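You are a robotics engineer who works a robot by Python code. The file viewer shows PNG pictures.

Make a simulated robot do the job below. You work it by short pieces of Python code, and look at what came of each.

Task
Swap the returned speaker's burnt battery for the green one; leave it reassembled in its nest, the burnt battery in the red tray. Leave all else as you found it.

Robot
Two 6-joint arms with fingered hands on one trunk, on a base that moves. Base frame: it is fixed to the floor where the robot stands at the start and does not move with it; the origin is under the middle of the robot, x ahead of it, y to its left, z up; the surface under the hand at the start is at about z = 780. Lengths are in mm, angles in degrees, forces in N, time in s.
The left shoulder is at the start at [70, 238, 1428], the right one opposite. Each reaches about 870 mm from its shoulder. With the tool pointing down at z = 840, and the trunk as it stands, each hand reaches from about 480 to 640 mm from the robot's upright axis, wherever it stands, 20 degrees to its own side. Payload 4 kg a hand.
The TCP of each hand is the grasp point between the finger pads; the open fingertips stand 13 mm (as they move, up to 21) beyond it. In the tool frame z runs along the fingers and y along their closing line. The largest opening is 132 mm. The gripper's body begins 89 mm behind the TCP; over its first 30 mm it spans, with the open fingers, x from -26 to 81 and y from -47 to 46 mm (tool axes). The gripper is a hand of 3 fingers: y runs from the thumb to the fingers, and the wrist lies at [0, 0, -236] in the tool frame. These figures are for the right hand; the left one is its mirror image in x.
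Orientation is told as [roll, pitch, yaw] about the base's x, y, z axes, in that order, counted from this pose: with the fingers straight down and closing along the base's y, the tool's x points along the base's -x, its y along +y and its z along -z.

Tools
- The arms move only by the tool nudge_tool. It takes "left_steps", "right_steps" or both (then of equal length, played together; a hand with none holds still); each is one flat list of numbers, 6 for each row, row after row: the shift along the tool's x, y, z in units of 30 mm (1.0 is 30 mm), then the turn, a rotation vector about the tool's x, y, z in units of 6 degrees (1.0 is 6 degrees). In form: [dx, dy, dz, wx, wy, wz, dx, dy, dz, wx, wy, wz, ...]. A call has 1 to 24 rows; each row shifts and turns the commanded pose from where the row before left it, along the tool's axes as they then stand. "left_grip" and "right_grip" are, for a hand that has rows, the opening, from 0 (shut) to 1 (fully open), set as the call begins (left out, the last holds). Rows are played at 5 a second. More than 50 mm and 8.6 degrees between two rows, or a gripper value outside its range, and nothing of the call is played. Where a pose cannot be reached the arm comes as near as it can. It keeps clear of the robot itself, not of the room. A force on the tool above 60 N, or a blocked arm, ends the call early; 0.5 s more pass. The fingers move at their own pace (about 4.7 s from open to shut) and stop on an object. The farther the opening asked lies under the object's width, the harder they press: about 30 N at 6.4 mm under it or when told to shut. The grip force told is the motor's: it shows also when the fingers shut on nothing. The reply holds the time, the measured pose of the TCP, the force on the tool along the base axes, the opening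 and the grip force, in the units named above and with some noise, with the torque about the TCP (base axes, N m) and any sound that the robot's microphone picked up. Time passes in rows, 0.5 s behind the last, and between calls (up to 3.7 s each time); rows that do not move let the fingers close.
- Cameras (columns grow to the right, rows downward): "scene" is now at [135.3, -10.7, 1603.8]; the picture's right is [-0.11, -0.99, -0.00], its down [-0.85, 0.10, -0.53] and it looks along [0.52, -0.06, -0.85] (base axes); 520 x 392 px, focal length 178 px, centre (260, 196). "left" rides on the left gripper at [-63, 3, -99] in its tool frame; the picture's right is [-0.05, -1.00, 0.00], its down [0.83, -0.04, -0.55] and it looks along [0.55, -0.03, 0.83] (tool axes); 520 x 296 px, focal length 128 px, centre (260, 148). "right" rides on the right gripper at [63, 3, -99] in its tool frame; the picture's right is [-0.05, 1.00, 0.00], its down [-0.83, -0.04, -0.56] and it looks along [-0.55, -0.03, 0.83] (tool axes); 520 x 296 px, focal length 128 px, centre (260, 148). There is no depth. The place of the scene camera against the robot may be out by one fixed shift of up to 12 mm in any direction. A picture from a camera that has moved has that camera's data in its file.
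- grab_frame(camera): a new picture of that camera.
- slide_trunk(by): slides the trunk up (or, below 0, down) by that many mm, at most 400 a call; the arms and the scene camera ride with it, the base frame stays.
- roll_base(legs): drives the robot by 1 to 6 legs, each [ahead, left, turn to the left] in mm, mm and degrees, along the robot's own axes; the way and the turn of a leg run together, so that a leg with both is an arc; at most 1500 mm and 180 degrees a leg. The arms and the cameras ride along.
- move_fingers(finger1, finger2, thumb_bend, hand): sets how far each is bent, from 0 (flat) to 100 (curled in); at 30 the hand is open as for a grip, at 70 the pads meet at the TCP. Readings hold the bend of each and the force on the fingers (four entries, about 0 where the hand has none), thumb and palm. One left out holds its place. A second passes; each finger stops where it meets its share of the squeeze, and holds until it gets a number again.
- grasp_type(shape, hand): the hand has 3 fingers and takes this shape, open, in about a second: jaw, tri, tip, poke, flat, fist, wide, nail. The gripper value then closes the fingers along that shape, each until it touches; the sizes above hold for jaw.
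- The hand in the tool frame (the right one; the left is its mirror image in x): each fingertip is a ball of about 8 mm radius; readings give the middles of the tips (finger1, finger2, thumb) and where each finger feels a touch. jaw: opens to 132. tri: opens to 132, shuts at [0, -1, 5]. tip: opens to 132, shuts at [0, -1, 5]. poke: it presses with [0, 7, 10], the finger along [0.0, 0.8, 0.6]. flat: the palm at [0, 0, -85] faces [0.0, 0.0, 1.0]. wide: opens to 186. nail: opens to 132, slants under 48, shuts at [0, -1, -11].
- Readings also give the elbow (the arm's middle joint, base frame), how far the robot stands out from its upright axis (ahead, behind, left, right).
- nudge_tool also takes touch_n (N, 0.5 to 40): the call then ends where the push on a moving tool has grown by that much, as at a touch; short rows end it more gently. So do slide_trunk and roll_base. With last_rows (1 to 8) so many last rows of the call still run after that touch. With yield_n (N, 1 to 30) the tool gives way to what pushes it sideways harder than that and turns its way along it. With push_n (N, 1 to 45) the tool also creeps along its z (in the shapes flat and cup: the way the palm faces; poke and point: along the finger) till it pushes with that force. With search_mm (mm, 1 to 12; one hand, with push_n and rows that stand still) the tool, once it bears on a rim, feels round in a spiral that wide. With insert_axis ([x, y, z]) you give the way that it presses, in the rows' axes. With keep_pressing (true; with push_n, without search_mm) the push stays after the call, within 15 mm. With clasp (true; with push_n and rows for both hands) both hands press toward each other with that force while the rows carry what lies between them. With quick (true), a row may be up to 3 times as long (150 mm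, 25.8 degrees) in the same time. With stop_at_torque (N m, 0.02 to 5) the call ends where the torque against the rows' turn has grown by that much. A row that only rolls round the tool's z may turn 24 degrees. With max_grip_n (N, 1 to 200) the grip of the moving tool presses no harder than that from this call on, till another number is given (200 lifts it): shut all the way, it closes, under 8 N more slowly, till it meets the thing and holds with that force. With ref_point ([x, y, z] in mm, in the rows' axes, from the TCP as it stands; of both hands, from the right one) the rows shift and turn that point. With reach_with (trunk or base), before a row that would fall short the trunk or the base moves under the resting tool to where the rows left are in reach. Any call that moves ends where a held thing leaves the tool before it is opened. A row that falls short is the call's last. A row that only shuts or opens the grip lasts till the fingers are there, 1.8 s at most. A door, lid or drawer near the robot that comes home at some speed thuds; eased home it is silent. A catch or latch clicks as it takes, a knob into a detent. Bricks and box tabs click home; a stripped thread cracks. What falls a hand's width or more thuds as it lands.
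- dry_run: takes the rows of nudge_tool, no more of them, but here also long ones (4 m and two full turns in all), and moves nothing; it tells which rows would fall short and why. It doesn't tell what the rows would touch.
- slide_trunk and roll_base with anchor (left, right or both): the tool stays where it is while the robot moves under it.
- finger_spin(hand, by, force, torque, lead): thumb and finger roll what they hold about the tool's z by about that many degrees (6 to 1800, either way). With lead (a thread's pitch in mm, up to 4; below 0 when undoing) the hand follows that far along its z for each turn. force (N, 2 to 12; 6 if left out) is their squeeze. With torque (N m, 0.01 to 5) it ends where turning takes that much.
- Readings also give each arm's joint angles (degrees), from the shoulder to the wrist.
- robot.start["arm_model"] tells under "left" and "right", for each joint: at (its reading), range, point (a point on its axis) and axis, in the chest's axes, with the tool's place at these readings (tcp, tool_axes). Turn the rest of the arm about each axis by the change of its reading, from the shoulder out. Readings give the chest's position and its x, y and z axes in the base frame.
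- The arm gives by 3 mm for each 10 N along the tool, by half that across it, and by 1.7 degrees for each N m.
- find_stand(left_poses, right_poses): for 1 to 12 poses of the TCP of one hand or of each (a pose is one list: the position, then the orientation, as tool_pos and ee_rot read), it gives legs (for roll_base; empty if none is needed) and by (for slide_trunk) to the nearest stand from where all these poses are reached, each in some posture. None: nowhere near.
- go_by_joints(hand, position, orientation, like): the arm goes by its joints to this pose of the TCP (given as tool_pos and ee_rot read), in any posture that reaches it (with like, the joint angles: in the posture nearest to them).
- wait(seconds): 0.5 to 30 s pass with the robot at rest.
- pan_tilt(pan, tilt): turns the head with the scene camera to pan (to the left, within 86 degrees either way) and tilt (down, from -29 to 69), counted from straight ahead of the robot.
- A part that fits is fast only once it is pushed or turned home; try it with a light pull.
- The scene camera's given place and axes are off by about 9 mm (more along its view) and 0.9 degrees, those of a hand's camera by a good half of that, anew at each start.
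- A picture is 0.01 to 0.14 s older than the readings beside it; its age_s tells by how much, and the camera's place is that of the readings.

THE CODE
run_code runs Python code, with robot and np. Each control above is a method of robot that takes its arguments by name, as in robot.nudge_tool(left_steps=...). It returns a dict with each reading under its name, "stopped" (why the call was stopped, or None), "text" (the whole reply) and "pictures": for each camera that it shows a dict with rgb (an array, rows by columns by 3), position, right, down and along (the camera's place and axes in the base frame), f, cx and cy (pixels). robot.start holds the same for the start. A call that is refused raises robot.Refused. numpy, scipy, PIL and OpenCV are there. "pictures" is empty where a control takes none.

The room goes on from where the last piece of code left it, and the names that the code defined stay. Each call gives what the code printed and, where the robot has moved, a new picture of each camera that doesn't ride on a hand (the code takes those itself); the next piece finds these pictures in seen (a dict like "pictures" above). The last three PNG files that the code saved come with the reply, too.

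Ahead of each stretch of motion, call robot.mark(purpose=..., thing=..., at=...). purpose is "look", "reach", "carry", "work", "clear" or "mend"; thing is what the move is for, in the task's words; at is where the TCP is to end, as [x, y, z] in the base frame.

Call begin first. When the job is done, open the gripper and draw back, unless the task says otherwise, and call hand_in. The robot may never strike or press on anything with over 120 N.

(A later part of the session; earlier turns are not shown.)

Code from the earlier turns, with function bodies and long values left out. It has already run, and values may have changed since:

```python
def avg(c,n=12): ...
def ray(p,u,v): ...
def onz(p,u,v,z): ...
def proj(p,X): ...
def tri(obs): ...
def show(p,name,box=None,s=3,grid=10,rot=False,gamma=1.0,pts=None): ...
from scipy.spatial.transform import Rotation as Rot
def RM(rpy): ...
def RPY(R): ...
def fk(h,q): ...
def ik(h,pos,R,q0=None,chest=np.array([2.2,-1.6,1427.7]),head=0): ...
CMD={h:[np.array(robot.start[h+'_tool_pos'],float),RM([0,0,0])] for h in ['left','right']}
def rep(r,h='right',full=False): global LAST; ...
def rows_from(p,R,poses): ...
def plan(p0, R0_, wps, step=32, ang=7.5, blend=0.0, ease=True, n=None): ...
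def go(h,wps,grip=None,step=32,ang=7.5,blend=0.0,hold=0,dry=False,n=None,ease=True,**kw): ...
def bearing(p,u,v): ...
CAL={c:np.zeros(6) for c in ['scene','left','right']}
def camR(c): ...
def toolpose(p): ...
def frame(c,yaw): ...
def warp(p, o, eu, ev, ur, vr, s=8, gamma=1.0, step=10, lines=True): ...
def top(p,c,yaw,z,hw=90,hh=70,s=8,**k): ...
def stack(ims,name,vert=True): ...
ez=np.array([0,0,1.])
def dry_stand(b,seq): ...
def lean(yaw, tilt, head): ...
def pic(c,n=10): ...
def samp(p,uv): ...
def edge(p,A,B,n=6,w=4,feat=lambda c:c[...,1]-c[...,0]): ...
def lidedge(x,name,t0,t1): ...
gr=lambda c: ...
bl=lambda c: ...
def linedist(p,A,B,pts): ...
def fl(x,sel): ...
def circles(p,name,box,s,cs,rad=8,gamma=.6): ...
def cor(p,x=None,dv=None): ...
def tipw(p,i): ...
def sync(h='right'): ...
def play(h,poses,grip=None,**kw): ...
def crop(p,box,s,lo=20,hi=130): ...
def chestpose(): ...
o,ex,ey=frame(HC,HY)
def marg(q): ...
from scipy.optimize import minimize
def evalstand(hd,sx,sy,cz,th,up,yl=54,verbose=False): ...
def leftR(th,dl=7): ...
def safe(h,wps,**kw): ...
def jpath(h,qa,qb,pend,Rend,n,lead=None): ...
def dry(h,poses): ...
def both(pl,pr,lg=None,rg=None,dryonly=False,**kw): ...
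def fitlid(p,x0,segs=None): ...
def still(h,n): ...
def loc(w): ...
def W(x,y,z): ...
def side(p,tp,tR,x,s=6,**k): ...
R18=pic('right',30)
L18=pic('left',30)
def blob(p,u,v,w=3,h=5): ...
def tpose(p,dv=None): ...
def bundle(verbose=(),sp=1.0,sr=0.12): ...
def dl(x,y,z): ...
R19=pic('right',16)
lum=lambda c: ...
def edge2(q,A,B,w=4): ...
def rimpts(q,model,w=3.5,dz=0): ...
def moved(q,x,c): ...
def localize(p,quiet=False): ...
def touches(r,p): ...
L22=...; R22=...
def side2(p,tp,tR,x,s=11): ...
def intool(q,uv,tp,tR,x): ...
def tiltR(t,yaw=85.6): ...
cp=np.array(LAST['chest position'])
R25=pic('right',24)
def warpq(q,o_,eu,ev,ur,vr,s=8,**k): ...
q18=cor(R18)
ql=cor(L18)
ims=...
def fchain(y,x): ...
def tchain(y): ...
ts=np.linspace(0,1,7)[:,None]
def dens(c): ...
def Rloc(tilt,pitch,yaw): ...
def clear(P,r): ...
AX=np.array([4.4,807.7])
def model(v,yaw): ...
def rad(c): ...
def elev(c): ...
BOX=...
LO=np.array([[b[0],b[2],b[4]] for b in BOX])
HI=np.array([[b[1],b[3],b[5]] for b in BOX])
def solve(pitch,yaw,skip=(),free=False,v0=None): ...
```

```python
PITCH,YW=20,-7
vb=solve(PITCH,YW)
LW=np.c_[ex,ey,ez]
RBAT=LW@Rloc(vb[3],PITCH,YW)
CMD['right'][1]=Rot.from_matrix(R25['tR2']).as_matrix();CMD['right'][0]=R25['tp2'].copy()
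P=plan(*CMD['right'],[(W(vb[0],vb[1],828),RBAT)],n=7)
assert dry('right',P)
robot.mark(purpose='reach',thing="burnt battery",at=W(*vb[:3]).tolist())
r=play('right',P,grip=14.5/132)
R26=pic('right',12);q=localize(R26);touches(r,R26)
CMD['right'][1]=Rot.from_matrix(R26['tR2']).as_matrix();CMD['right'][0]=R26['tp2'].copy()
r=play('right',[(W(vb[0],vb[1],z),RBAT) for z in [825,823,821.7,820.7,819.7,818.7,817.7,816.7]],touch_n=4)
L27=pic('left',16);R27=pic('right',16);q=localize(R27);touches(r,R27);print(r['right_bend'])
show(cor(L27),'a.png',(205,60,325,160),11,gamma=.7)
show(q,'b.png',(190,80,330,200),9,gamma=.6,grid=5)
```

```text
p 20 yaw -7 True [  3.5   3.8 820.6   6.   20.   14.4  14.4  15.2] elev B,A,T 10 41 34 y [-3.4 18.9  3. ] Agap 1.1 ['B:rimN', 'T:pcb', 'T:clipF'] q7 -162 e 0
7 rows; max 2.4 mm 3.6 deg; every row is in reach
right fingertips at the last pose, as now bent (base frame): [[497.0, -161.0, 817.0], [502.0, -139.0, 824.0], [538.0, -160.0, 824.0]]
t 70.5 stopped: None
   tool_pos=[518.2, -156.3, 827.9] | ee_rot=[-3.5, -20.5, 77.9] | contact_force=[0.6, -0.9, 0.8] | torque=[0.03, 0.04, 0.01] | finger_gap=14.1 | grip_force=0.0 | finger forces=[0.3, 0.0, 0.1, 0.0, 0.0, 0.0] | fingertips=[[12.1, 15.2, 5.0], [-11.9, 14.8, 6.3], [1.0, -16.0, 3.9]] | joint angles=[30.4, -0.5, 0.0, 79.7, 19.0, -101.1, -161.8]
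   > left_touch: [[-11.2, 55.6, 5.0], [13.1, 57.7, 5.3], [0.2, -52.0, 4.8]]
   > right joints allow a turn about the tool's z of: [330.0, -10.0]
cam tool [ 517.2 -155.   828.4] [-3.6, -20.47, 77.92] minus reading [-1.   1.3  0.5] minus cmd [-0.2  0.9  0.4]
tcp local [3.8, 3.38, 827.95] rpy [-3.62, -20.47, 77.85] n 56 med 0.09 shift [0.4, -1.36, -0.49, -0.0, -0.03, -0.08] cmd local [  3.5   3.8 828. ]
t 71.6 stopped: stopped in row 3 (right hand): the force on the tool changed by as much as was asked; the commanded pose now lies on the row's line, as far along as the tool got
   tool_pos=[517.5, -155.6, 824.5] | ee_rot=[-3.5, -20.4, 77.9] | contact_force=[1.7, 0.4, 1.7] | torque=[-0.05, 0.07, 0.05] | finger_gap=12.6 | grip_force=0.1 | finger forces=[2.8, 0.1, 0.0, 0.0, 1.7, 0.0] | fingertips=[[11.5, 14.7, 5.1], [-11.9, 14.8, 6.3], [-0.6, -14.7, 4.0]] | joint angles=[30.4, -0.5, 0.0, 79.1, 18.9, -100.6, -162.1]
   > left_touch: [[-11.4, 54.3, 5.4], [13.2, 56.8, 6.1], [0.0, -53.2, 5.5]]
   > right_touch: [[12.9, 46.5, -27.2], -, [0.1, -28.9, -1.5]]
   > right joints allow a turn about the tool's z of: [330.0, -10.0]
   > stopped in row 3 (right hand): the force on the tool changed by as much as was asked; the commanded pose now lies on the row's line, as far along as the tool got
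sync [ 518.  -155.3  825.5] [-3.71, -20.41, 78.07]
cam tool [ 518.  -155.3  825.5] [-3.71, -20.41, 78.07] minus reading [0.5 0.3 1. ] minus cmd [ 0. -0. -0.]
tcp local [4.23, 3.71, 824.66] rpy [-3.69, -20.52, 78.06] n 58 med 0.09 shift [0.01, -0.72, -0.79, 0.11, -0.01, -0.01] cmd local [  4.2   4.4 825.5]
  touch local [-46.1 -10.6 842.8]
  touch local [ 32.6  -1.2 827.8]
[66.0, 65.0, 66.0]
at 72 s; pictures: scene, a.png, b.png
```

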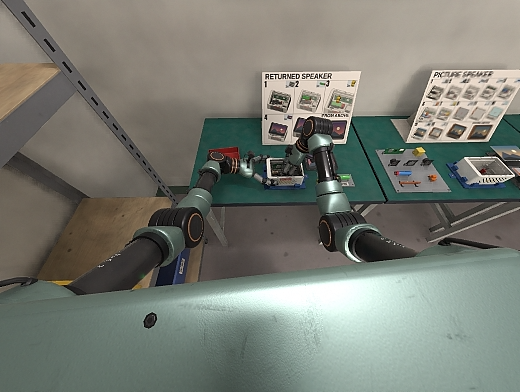

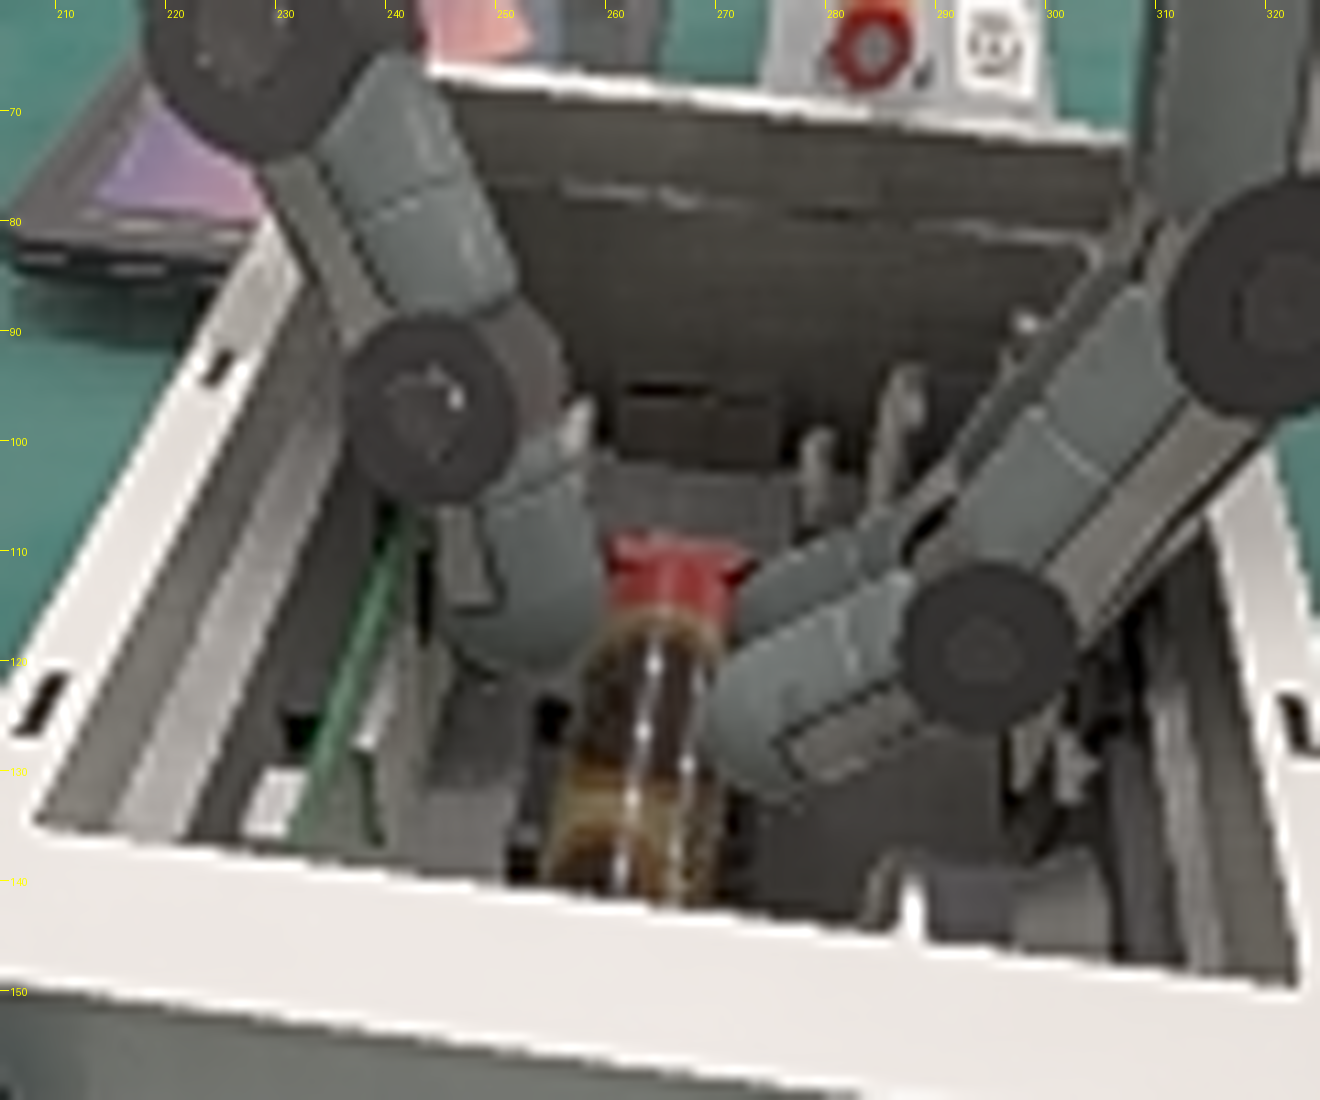

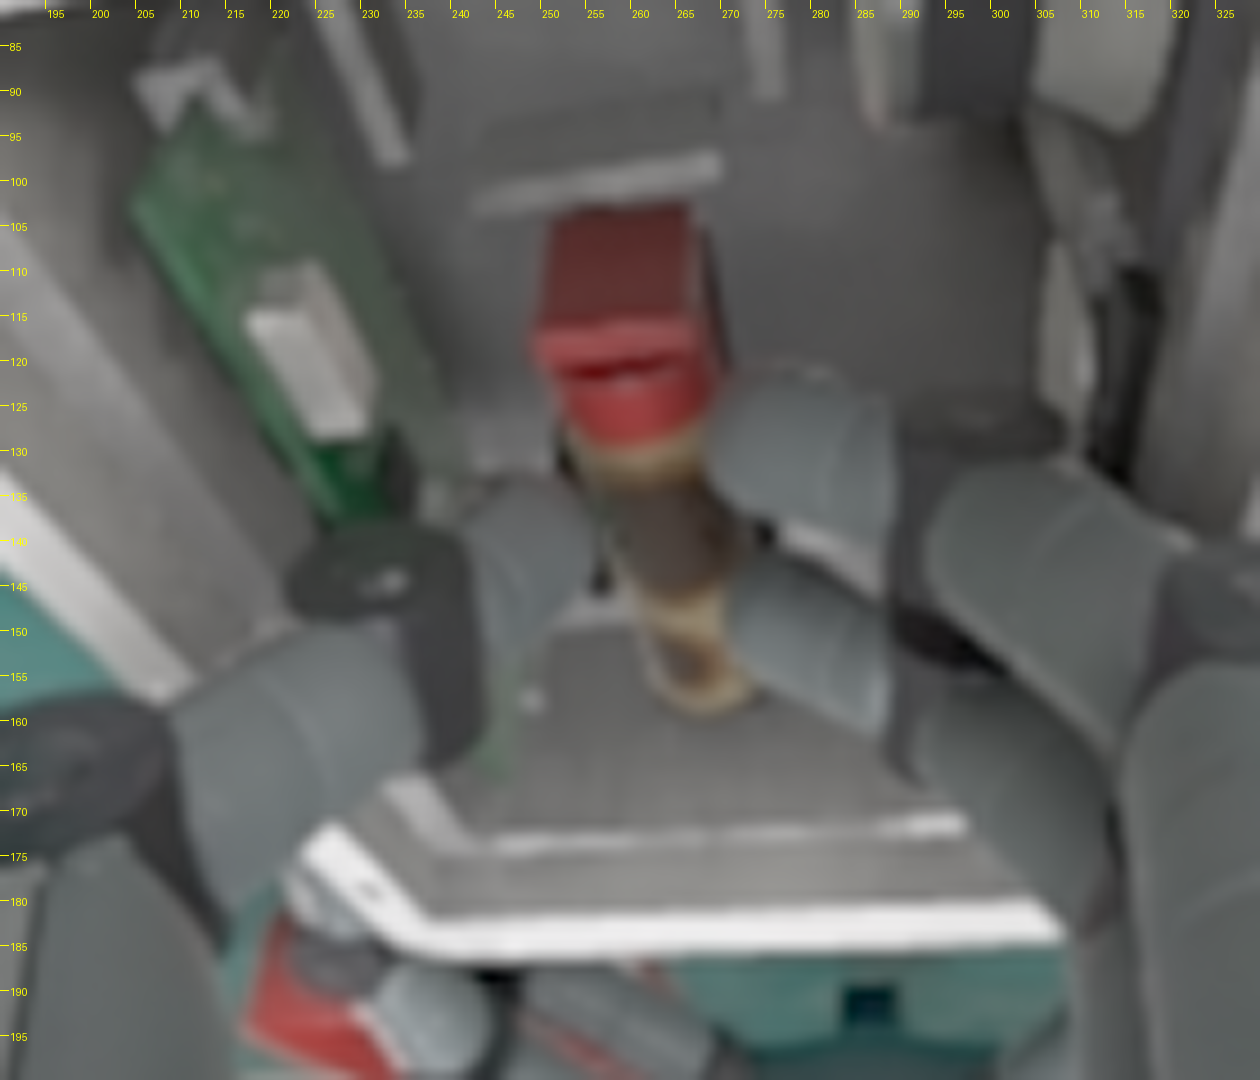

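```python
tpL=loc(R27['tp2']);RLc=LW.T@R27['tR2']
B=tpL+fchain(14.7,12)@RLc.T;T_=tpL+tchain(15.2)@RLc.T;A_=tpL+fchain(15.2,-12)@RLc.T
names=[b[6] for b in BOX]
ts=np.linspace(0,1,12)[:,None]
print('B-rim',clear(dens(B),0)[names.index('rimN')],'T-pcb',clear(dens(T_),0)[names.index('pcb')])
for n,c,r_ in(('B',B,16.3),('A',A_,16.3),('T',T_,17.6)): print(n,c[0],'elev %.0f gap %.1f'%(elev(c[0]),rad(c[0])-r_))
big=np.array([n in('pcb','rimN','ledgeN','rimF','ledgeF','frame','postR','postL','conn','shield') for n in names])
def solve2(yaw,free=False,pitch=None,noA=False):
    def cons(v):
        B,A_,T_=model(v,yaw);return np.r_[clear(dens(B),7.3+2.1*big),clear(dens(T_),8.6+1.4*big),B[0][1]+11,T_[0][1]+11,v[5:]-8.5,[] if noA else np.r_[clear(dens(A_),7.3+2.1*big),rad(A_[0])-16.3]]
    def eq(v):
        B,A_,T_=model(v,yaw);return np.r_[rad(B[0])-15.8,rad(T_[0])-17.1,[] if pitch is None else [v[4]-pitch],[] if free else [v[7]-v[5]-.8,v[6]-v[5]]]
    def obj(v):
        B,A_,T_=model(v,yaw);return (elev(B[0])+elev(T_[0]))/2+(0.005*(v[1]-8)**2)
    best=None
    for y0,t0,p0_ in [(2,7,18),(6,5,8),(4,10,12),(12,6,0)]:
        s=minimize(obj,[3,y0,823,t0,p0_,13,13,14],constraints=[dict(type='ineq',fun=cons),dict(type='eq',fun=eq)],method='SLSQP',options=dict(maxiter=150))
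        if s.success and(best is None or s.fun<best.fun): best=s
    s=best or s;v=s.x;B,A_,T_=model(v,yaw)
    print('yaw',yaw,s.success,v,'elev B,A,T %.0f %.0f %.0f'%(elev(B[0]),elev(A_[0]),elev(T_[0])),'y',np.array([B[0][1],A_[0][1],T_[0][1]]),'Agap %.1f'%(rad(A_[0])-16.3));return v
for yaw in (0,-7,-15): solve2(yaw)
for yaw in (0,-10,-20,-30,10,20): solve2(yaw,True)
for yaw in (-20,-35,-45): solve2(yaw,True,noA=True)
```

```text
B-rim 9.375947192177653 T-pcb 9.452943061757486
B [-11.1  -3.5 814.6] elev 24 gap 0.7
A [ -8.8  18.9 823. ] elev 49 gap 3.9
T [ 19.7   2.9 821.6] elev 42 gap 3.0
yaw 0 True [  2.7   4.3 821.7   4.3  16.6  13.8  13.8  14.6] elev B,A,T 17 37 40 y [-5.4 17.6  5.2] Agap 2.6
yaw -7 True [  3.5   5.5 821.7   5.3  13.6  13.2  13.2  14. ] elev B,A,T 19 42 39 y [-3.  20.1  4.5] Agap 0.0
yaw -15 True [  4.3   6.3 822.3   6.2  19.8  12.7  12.7  13.5] elev B,A,T 20 58 39 y [ 0.9 22.5  4. ] Agap -0.0
yaw 0 True [  8.7   3.9 821.5   7.4  16.3  20.7  18.1   8.5] elev B,A,T 10 37 39 y [-5.4 17.6  4.8] Agap -0.0
yaw -10 True [  8.9   4.9 821.6   8.2  13.7  19.   20.8   8.5] elev B,A,T 14 37 38 y [-1.4 21.8  4.2] Agap 0.0
yaw -20 True [  9.6   3.2 821.2   9.7  13.5  18.8  25.    8.5] elev B,A,T 14 37 36 y [ 0.6 24.5  1. ] Agap 0.0
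yaw -30 True [  8.6   0.  820.2  11.   13.5  17.4  30.7  11.3] elev B,A,T 11 33 31 y [ 0.6 27.2 -4.9] Agap 1.5
yaw 10 True [  8.6   8.  821.3   5.8  25.9  23.   14.7   8.5] elev B,A,T 0 44 41 y [-3.  19.4 10.8] Agap 0.1
yaw 20 True [  9.   14.5 820.6   4.3  30.5  26.2  16.3   8.5] elev B,A,T -12 35 41 y [ 0.5 22.8 18.9] Agap 1.2
yaw -20 True [  9.8   4.8 820.6   9.6   3.6  19.   13.    8.5] elev B,A,T 13 77 35 y [ 0.6 20.9  2.1] Agap -8.8
yaw -35 True [ 11.7  -1.8 818.5  12.   -1.3  21.9  13.    8.5] elev B,A,T 1 43 28 y [ 0.6 15.3 -6.8] Agap -9.8
yaw -45 True [  4.7   5.  819.   -0.7 -11.9   8.5  13.   19.5] elev B,A,T 25 79 35 y [ 1.6 21.2 -9.4] Agap -13.8
at 72 s; pictures: none, as the robot has not moved
```

```python
CMD['right'][0]=R27['tp2']+[0,0,-0.5];CMD['right'][1]=RBAT
RB2=LW@Rloc(5.3,18,-6)
P=plan(*CMD['right'],[(W(3.6,4.6,820.5),RB2)],n=5,ease=False)
r=play('right',still('right',1)+P+P[-1:]*2,grip=0,max_grip_n=2)
L28=pic('left',16);R28=pic('right',16);q=localize(R28);touches(r,R28);print(r['right_bend'])
def tipinfo(r,p):
    for n,t,r_ in zip('BAT',r['right_fingertips'],(16.3,16.3,17.6)):
        c=loc(p['tp2']+p['tR2']@np.array(t));print(' ',n,c,'elev %.0f gap %.1f'%(elev(c),rad(c)-r_))
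tipinfo(r,R28)
show(cor(L28),'a.png',(205,60,325,160),11,gamma=.7)
```

```text
t 74.0 stopped: None
   tool_pos=[516.9, -155.7, 824.7] | ee_rot=[-3.5, -18.5, 79.2] | contact_force=[-2.1, 0.7, 5.2] | torque=[0.06, 0.03, 0.02] | finger_gap=3.0 | grip_force=1.9 | finger forces=[1.6, 3.6, 0.0, 0.0, 2.0, 0.0] | fingertips=[[11.6, 10.7, 6.6], [-11.7, 8.9, 4.6], [0.6, -9.1, 4.4]] | joint angles=[30.8, -1.5, 0.0, 78.6, 16.4, -101.3, -163.4]
   > left_mean force: [1.72, 0.16, 1.18]
   > left_touch: [[-10.5, 54.5, 4.9], [13.0, 57.1, 6.0], [0.2, -53.4, 4.5]]
   > right_mean force: [-3.04, -0.77, 5.47]
   > right_touch: [[12.0, 6.0, 9.0], [-6.6, 8.2, 13.8], [2.5, -4.5, 9.5]]
   > right joints allow a turn about the tool's z of: [330.0, 0.0]
cam tool [ 517.6 -154.5  824.9] [-3.83, -18.64, 79.27] minus reading [0.7 1.2 0.2] minus cmd [0.2 0.6 4.4]
tcp local [3.41, 4.15, 824.2] rpy [-3.53, -18.64, 79.13] n 59 med 0.12 shift [-0.38, -1.07, -0.74, 0.05, 0.28, -0.04] cmd local [  3.6   4.6 820.5]
  touch local [ -2.9  -3.6 811.5]
  touch local [ -2.7  15.7 812.8]
  touch local [  8.5   4.2 814.7]
[68.0, 69.0, 69.0]
  B [ -7.7  -3.4 813.6] elev 26 gap -2.8
  A [ -3.8  17.7 823.1] elev 62 gap 1.1
  T [ 12.8   3.8 820.4] elev 57 gap -2.4
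at 74 s; pictures: scene, a.png
```

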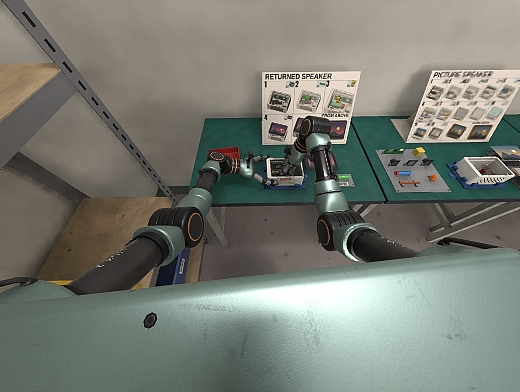

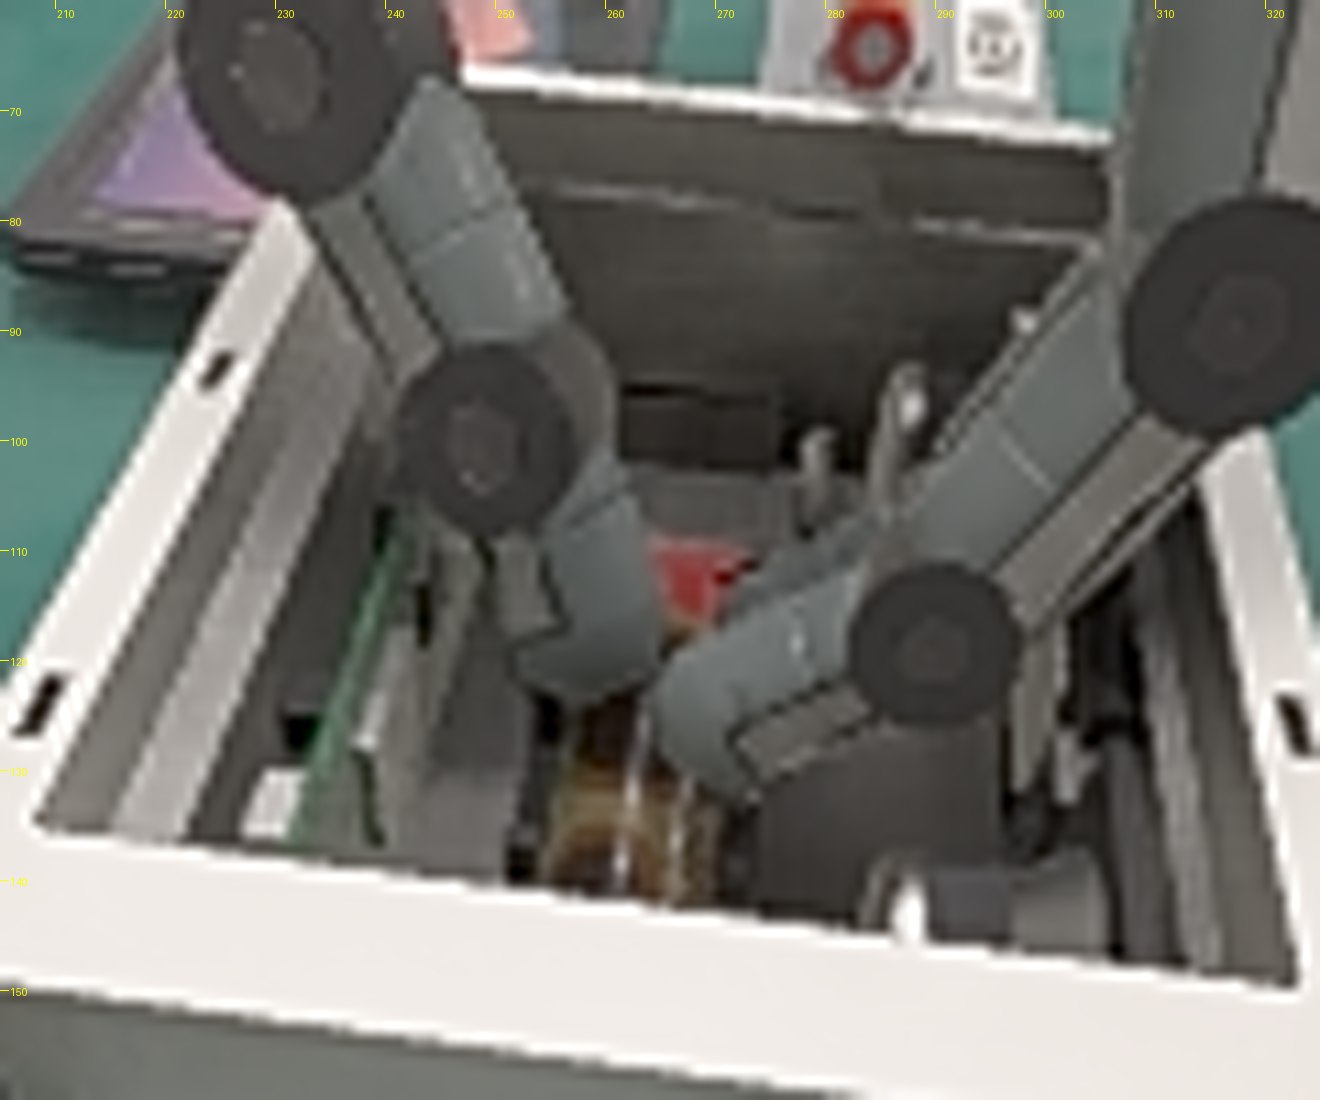

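```python
AX=np.array([4.4,806.8]);rB,rT=15.5,16.7
def contact(c):
    n=np.array([c[0]-AX[0],0,c[2]-AX[1]]);n/=np.linalg.norm(n);return np.array([AX[0],c[1],AX[1]])+9*n,n
def dev3(b,t):
    (pb,nb),(pt,nt)=contact(b),contact(t);d=pb-pt;d/=np.linalg.norm(d);return np.degrees(np.arccos(np.clip(d@nb,-1,1)))
def solve3(yaw,tmin=9,pitch=None):
    def cons(v):
        B,A_,T_=model(v,yaw);return np.r_[clear(dens(B),7.0+2.4*big),clear(dens(T_),8.0+1.5*big),B[0][1]+10,T_[0][1]+10,v[5:7]-8,v[7]-tmin,clear(dens(A_),7.8+1.6*big),rad(A_[0])-16.5]
    def eq(v):
        B,A_,T_=model(v,yaw);return np.r_[rad(B[0])-rB,rad(T_[0])-rT,[] if pitch is None else [v[4]-pitch]]
    def obj(v):
        B,A_,T_=model(v,yaw);return dev3(B[0],T_[0])+(0.003*(v[1]-8)**2)
    best=None
    for y0,t0,p0_ in [(2,7,18),(0,10,8),(3,10,12)]:
        s=minimize(obj,[8,y0,822,t0,p0_,19,23,9],constraints=[dict(type='ineq',fun=cons),dict(type='eq',fun=eq)],method='SLSQP',options=dict(maxiter=150))
        if s.success and(best is None or s.fun<best.fun): best=s
    s=best or s;v=s.x;B,A_,T_=model(v,yaw)
    act=[n+':'+names[i] for n,c,r_ in(('B',B,7+2.4*big),('A',A_,7.8+1.6*big),('T',T_,8+1.5*big)) for i in np.where(clear(dens(c),r_)<.3)[0]]
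    print('yaw',yaw,s.success,v,'dev %.1f'%dev3(B[0],T_[0]),'elev B,A,T %.0f %.0f %.0f'%(elev(B[0]),elev(A_[0]),elev(T_[0])),'y',np.array([B[0][1],A_[0][1],T_[0][1]]),act);return v
for tmin in (9,3):
    for yaw in (-10,-16,-22,-28): solve3(yaw,tmin)
```

```text
yaw -10 True [  8.3   3.7 820.4   7.4  15.9  18.   24.2   9. ] dev 31.7 elev B,A,T 14 31 38 y [-2.6 21.3  3. ] ['B:rimN', 'A:clipN', 'T:pcb', 'T:clipF']
yaw -16 True [  8.8   3.7 820.    8.3  12.2  17.8  28.6   9. ] dev 26.8 elev B,A,T 14 25 36 y [-1.1 24.5  1.9] ['B:rimN', 'A:clipN', 'A:drvL', 'T:pcb']
yaw -22 True [  9.2   2.4 820.    9.4  17.1  17.9  24.2   9. ] dev 24.0 elev B,A,T 13 43 34 y [ 0.7 24.1  0. ] ['B:rimN', 'B:clipN', 'A:clipN', 'T:pcb']
yaw -28 True [  9.2   0.1 819.3  10.6  17.4  17.8  26.9  10. ] dev 25.6 elev B,A,T 12 43 31 y [ 0.7 24.9 -3.6] ['B:rimN', 'B:clipN', 'A:clipN', 'T:pcb', 'T:conn']
yaw -10 True [ 13.9   2.6 820.8   9.9  18.6  24.4  30.7   3. ] dev 28.4 elev B,A,T 9 30 38 y [-1.5 22.   3.3] ['B:rimN', 'A:clipN', 'T:pcb', 'T:clipF']
yaw -16 True [ 14.1   2.  820.7  10.7  19.6  24.   27.4   3. ] dev 24.2 elev B,A,T 10 43 37 y [ 0.8 23.2  2.5] ['B:rimN', 'B:clipN', 'A:clipN', 'T:pcb', 'T:clipF']
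yaw -22 True [ 14.5  -0.9 820.1  12.   19.4  24.4  30.4   3. ] dev 22.6 elev B,A,T 9 43 35 y [ 0.8 23.7 -0.8] ['B:rimN', 'B:clipN', 'A:clipN', 'T:pcb']
yaw -28 True [  9.2   0.1 819.3  10.6  17.4  17.8  26.9  10. ] dev 25.6 elev B,A,T 12 43 31 y [ 0.7 24.9 -3.6] ['B:rimN', 'B:clipN', 'A:clipN', 'T:pcb', 'T:conn']
at 74 s; pictures: none, as the robot has not moved
```

```python
YW=-21;vb=solve3(YW);RB3=LW@Rloc(vb[3],vb[4],YW)
robot.mark(purpose='mend',thing="burnt battery",at=W(*vb[:3]).tolist())
P=[(W(4,4.4,827),RB2)]+plan(W(4,4.4,827),RB2,[(W(vb[0],vb[1],828.5),RB3)],n=3,ease=False)
assert dry('right',P)
r=play('right',P)
r=robot.move_fingers(hand='right',finger1=63.5,finger2=58.5,thumb_bend=69.5);rep(r);print(r['right_bend'])
L29=pic('left',12);R29=pic('right',12);q=localize(R29);touches(r,R29)
def tipinfo(r,p):
    for n,t,r_ in zip('BAT',r['right_fingertips'],(rB,rB,rT)):
        c=loc(p['tp2']+p['tR2']@np.array(t));print(' ',n,c,'elev %.0f gap %.1f'%(elev(c),rad(c)-r_))
tipinfo(r,R29)
show(cor(L29),'a.png',(205,60,325,160),11,gamma=.7)
show(q,'b.png',(190,80,330,200),9,gamma=.6,grid=5)
```

```text
yaw -21 True [  9.1   2.8 820.1   9.2  17.   17.8  23.7   9. ] dev 24.3 elev B,A,T 14 43 35 y [ 0.7 24.   0.6] ['B:rimN', 'B:clipN', 'A:clipN', 'T:pcb']
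4 rows; max 6.5 mm 5.1 deg; every row is in reach
right fingertips at the last pose, as now bent (base frame): [[509.0, -161.0, 819.0], [521.0, -142.0, 828.0], [531.0, -160.0, 825.0]]
t 75.0 stopped: stopped in row 4 (right hand): the held thing left the tool; the commanded pose is now the measured one
   tool_pos=[519.8, -157.1, 827.6] | ee_rot=[-2.3, -19.0, 68.0] | contact_force=[-1.9, -0.4, 1.7] | torque=[-0.06, 0.06, 0.0] | finger_gap=1.2 | grip_force=1.9 | finger forces=[1.8, 0.0, 0.1, 0.0, 0.0, 0.1] | fingertips=[[12.1, 9.6, 5.3], [-12.0, 6.9, 5.0], [0.7, -7.8, 3.0]] | joint angles=[29.8, -1.7, 0.0, 80.9, 15.3, -100.5, -152.7]
   > left_touch: [[-10.6, 55.0, 4.9], [13.4, 55.6, 5.3], [-0.2, -52.5, 5.1]]
   > right_touch: [[7.8, 7.6, 14.2], -, -]
   > right joints allow a turn about the tool's z of: [320.0, -20.0]
   > stopped in row 4 (right hand): the held thing left the tool; the commanded pose is now the measured one
sync [ 520.5 -155.3  829.4] [-2.48, -19.03, 68.13]
t 76.3 stopped: None
   tool_pos=[519.7, -157.3, 827.6] | ee_rot=[-2.4, -19.1, 68.1] | contact_force=[0.9, -0.1, -0.3] | torque=[0.01, 0.0, 0.01] | finger_gap=11.1 | grip_force=0.0 | finger forces=[0.0, 0.0, 0.1, 0.1, 0.1, 0.1] | fingertips=[[12.1, 12.7, 5.4], [-11.7, 8.4, 5.1], [0.0, -11.4, 4.3]] | joint angles=[29.7, -1.7, 0.0, 81.1, 15.3, -100.5, -152.7]
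   > left_mean force: [-0.43, 0.59, 2.62]
   > left_touch: [[-11.3, 55.2, 4.2], [12.5, 56.8, 6.4], [-0.5, -52.2, 5.4]]
   > right_mean force: [-0.55, 0.14, 0.16]
[67.0, 69.0, 69.0]
cam tool [ 520.5 -155.4  829.4] [-2.58, -19.04, 68.23] minus reading [0.8 1.9 1.8] minus cmd [-0.1 -0.2  0. ]
tcp local [6.27, 2.25, 828.21] rpy [-2.41, -18.96, 68.0] n 62 med 0.10 shift [-0.52, -2.24, -1.19, -0.02, 0.17, -0.17] cmd local [  6.7   4.7 829.4]
  B [ -8.5  -3.1 818.7] elev 43 gap 2.0
  A [  2.3  16.9 826.9] elev 84 gap 4.7
  T [ 17.7  -0.  824.6] elev 53 gap 5.5
at 76 s; pictures: scene, a.png, b.png
```

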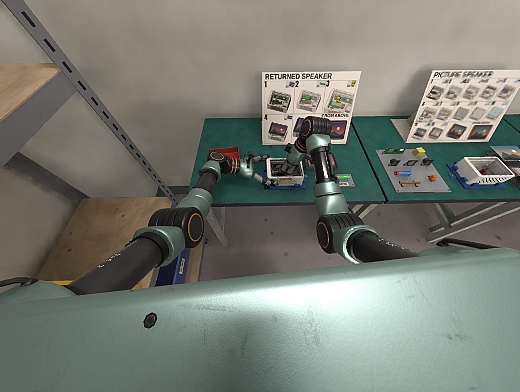

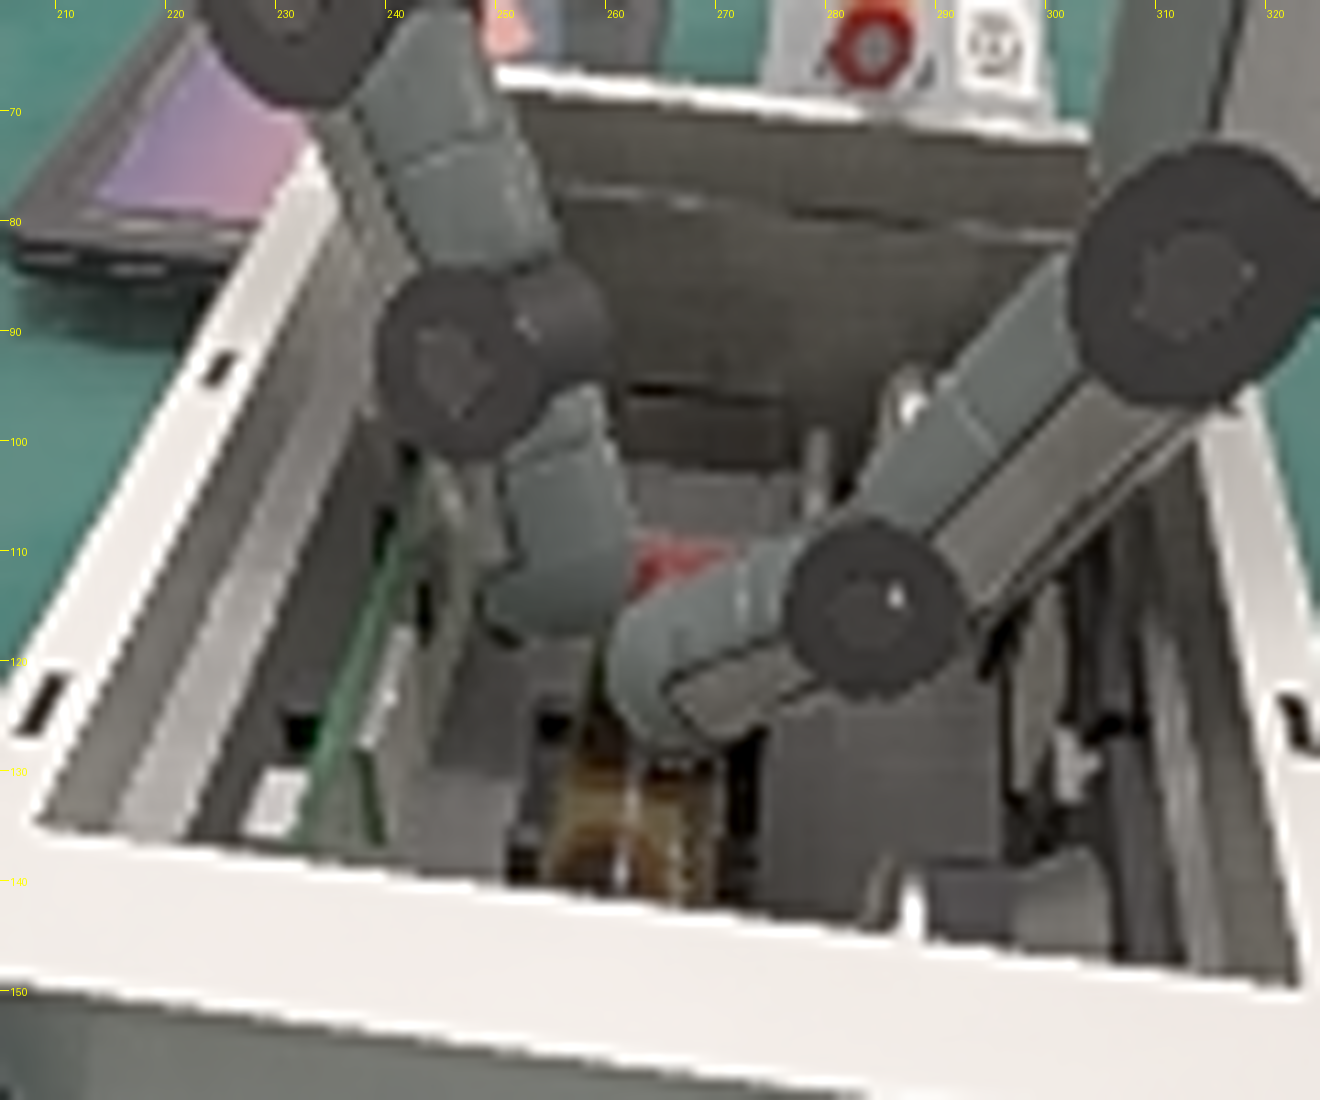

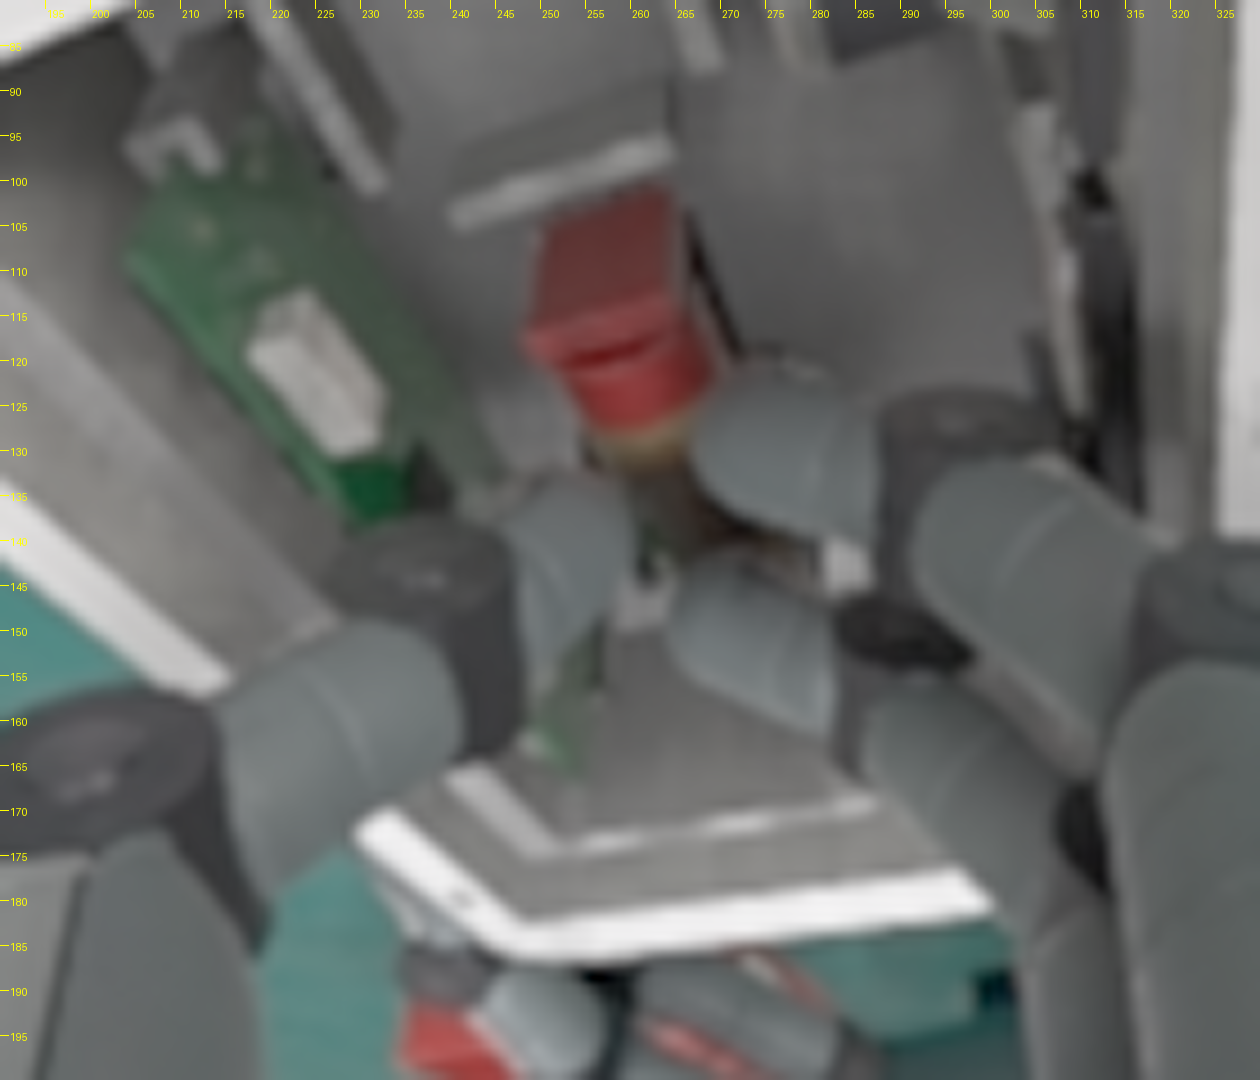

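```python
R30=pic('right',6);q=localize(R30);show(q,'b.png',(190,80,330,200),7,gamma=.6,grid=5)
CMD['right']=[R30['tp2'].copy(),Rot.from_matrix(R30['tR2']).as_matrix()]
r=play('right',plan(*CMD['right'],[(W(vb[0]-.6,vb[1],828),RB3)],n=2,ease=False));print(r['right_bend'],r['right_shape'])
R31=pic('right',8);q=localize(R31);touches(r,R31);tipinfo(r,R31);show(q,'c.png',(190,80,330,200),7,gamma=.6,grid=5)
```

```text
cam tool [ 520.5 -155.4  829.4] [-2.58, -19.04, 68.23] minus reading [0.8 1.9 1.8] minus cmd [-0.1 -0.2  0. ]
tcp local [6.28, 2.25, 828.21] rpy [-2.43, -18.97, 67.98] n 62 med 0.12 shift [-0.51, -2.24, -1.19, -0.01, 0.16, -0.19] cmd local [  6.7   4.7 829.4]
t 77.2 stopped: None
   tool_pos=[522.8, -156.4, 828.8] | ee_rot=[-2.3, -19.1, 63.4] | contact_force=[0.0, 0.4, 0.7] | torque=[-0.01, 0.01, 0.01] | finger_gap=13.1 | grip_force=0.0 | finger forces=[0.0, 0.1, 0.1, 0.0, 0.0, 0.1] | fingertips=[[11.9, 14.4, 4.9], [-11.2, 10.7, 5.3], [0.0, -11.4, 4.3]] | joint angles=[29.2, -2.3, 0.0, 81.9, 13.9, -99.6, -148.3]
   > left_touch: [[-10.5, 55.5, 4.6], [12.8, 57.2, 6.6], [0.0, -53.6, 5.3]]
   > right joints allow a turn about the tool's z of: [320.0, -20.0]
[66.0, 68.0, 69.0] fingers
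cam tool [ 522.8 -155.1  828.2] [-2.46, -19.04, 63.37] minus reading [ 0.   1.3 -0.6] minus cmd [0.6 2.2 0.2]
tcp local [8.54, 3.69, 827.55] rpy [-2.24, -18.89, 63.44] n 61 med 0.09 shift [-0.49, -1.31, -0.62, -0.03, 0.25, 0.14] cmd local [  8.5   2.8 828. ]
  B [ -8.2   0.2 818.5] elev 43 gap 1.7
  A [  3.4  19.1 825.8] elev 87 gap 3.5
  T [ 19.7   0.5 823.9] elev 48 gap 6.3
at 77 s; pictures: scene, b.png, c.png
```

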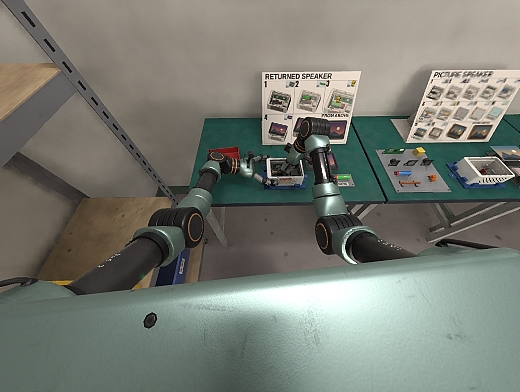

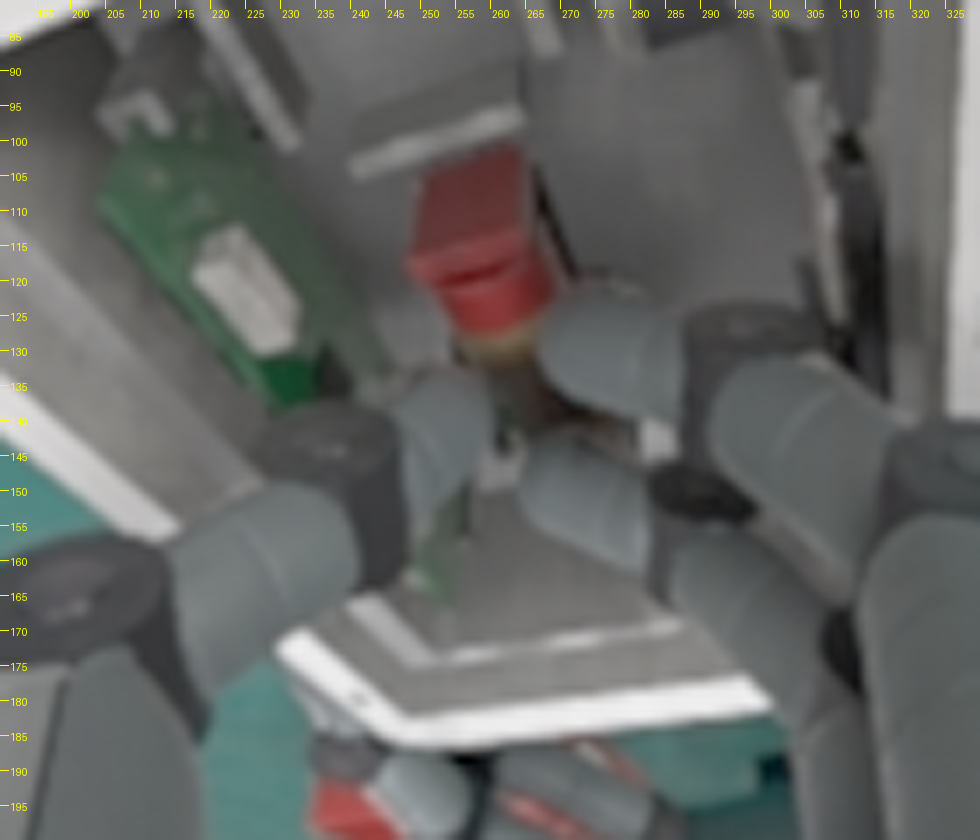

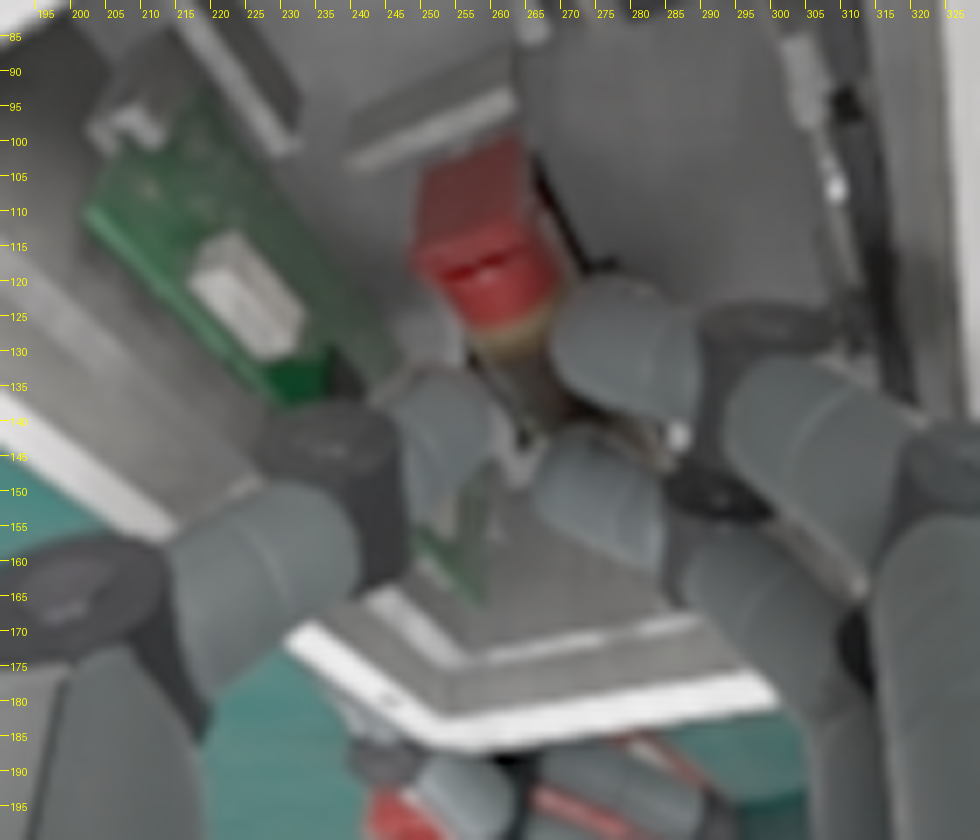

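```python
CMD['right'][0]=R31['tp2'].copy()
r=play('right',[(W(8.6,2.8,827),RB3)]*2,max_grip_n=14);print(r['right_bend'],r['right_shape'])
R32=pic('right',8);q=localize(R32);touches(r,R32);tipinfo(r,R32)
```

```text
t 78.1 stopped: None
   tool_pos=[521.6, -158.0, 827.3] | ee_rot=[-2.2, -19.1, 63.4] | contact_force=[0.3, 0.8, 0.0] | torque=[-0.06, 0.02, 0.03] | finger_gap=17.6 | grip_force=0.0 | finger forces=[0.1, 0.0, 0.0, 0.0, 0.1, 0.0] | fingertips=[[12.3, 20.2, 6.7], [-11.7, 23.7, 4.9], [0.0, -11.4, 4.3]] | joint angles=[29.1, -2.1, 0.0, 81.8, 14.0, -99.5, -148.3]
   > left_touch: [[-11.1, 55.1, 4.8], [13.1, 56.5, 5.7], [0.2, -52.9, 5.6]]
   > right joints allow a turn about the tool's z of: [320.0, -20.0]
[63.0, 60.0, 69.0] fingers
cam tool [ 522.1 -156.5  827.7] [-2.41, -19.02, 63.39] minus reading [0.5 1.5 0.4] minus cmd [-0.2  0.9  0.7]
tcp local [8.17, 2.03, 827.19] rpy [-1.91, -18.73, 63.14] n 61 med 0.10 shift [-0.28, -1.58, -0.55, -0.04, 0.55, -0.09] cmd local [  8.6   2.8 827. ]
  B [-13.8   1.  816.3] elev 27 gap 5.0
  A [ -8.8  22.9 825.6] elev 55 gap 7.4
  T [ 19.3  -1.2 823.5] elev 48 gap 5.7
at 78 s; pictures: scene
```

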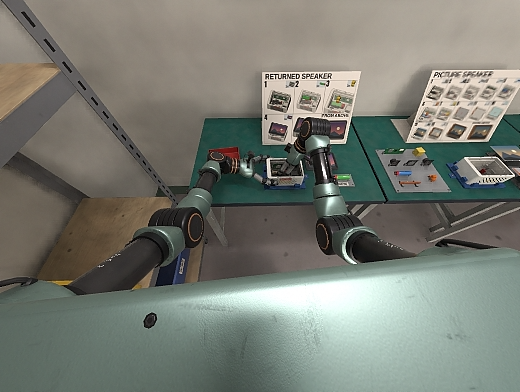

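```python
r=robot.move_fingers(hand='right',finger1=64.6,thumb_bend=70.6);rep(r);print(r['right_bend'])
r=play('right',[(W(9.2,3.0,z),RB3) for z in [824.5,822.5,821,820,819,818,817]],touch_n=7)
L33=pic('left',12);R33=pic('right',12);q=localize(R33);touches(r,R33);tipinfo(r,R33)
show(cor(L33),'a.png',(205,60,325,160),11,gamma=.7)
show(q,'b.png',(190,80,330,200),9,gamma=.6,grid=5)
```

```text
t 79.0 stopped: None
   tool_pos=[521.6, -157.9, 827.4] | ee_rot=[-2.2, -19.1, 63.4] | contact_force=[0.1, -0.5, -1.4] | torque=[0.01, -0.01, 0.01] | finger_gap=14.8 | grip_force=0.5 | finger forces=[0.4, 0.0, 0.0, 0.0, 0.1, 0.0] | fingertips=[[11.8, 17.9, 5.9], [-12.2, 28.2, 4.6], [-0.2, -9.4, 4.7]] | joint angles=[29.1, -2.1, 0.0, 81.9, 14.0, -99.5, -148.3]
   > left_mean force: [-0.54, 0.18, 2.49]
   > left_touch: [[-11.6, 55.5, 5.5], [13.1, 56.5, 5.8], [-0.5, -53.1, 5.2]]
   > right_mean force: [-0.05, 0.13, 0.19]
[64.0, 58.0, 70.0]
t 80.4 stopped: stopped in row 4 (right hand): the force on the tool changed by as much as was asked; the commanded pose now lies on the row's line, as far along as the tool got
   tool_pos=[522.3, -158.1, 823.7] | ee_rot=[-1.9, -18.8, 63.3] | contact_force=[-1.9, -0.3, 0.6] | torque=[0.0, 0.07, -0.01] | finger_gap=15.6 | grip_force=1.5 | finger forces=[3.3, 0.0, 0.0, 0.0, 0.1, 0.0] | fingertips=[[11.7, 18.9, 6.2], [-12.2, 28.2, 4.6], [-0.2, -9.4, 4.7]] | joint angles=[29.5, -2.0, 0.0, 80.9, 14.2, -99.3, -148.4]
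   > left_touch: [[-11.7, 55.3, 5.3], [12.2, 57.0, 6.1], [-0.2, -53.1, 4.4]]
   > right_touch: [[7.0, 18.3, 14.3], -, -]
   > right joints allow a turn about the tool's z of: [320.0, -20.0]
   > stopped in row 4 (right hand): the force on the tool changed by as much as was asked; the commanded pose now lies on the row's line, as far along as the tool got
sync [ 523.6 -156.6  824.8] [-1.97, -18.91, 63.38]
cam tool [ 523.6 -156.6  824.8] [-1.97, -18.91, 63.38] minus reading [1.3 1.5 1.1] minus cmd [ 0.  0. -0.]
tcp local [8.55, 2.12, 824.38] rpy [-1.9, -18.93, 63.28] n 61 med 0.11 shift [-1.38, -1.44, -0.43, 0.05, 0.05, -0.08] cmd local [  9.8   3.7 824.8]
  touch local [ -8.6   7.1 808. ]
  B [-12.1   0.9 814.1] elev 24 gap 2.5
  A [-12.4  25.  823.1] elev 44 gap 7.9
  T [ 18.    0.  820.3] elev 45 gap 2.5
at 80 s; pictures: scene, a.png, b.png
```

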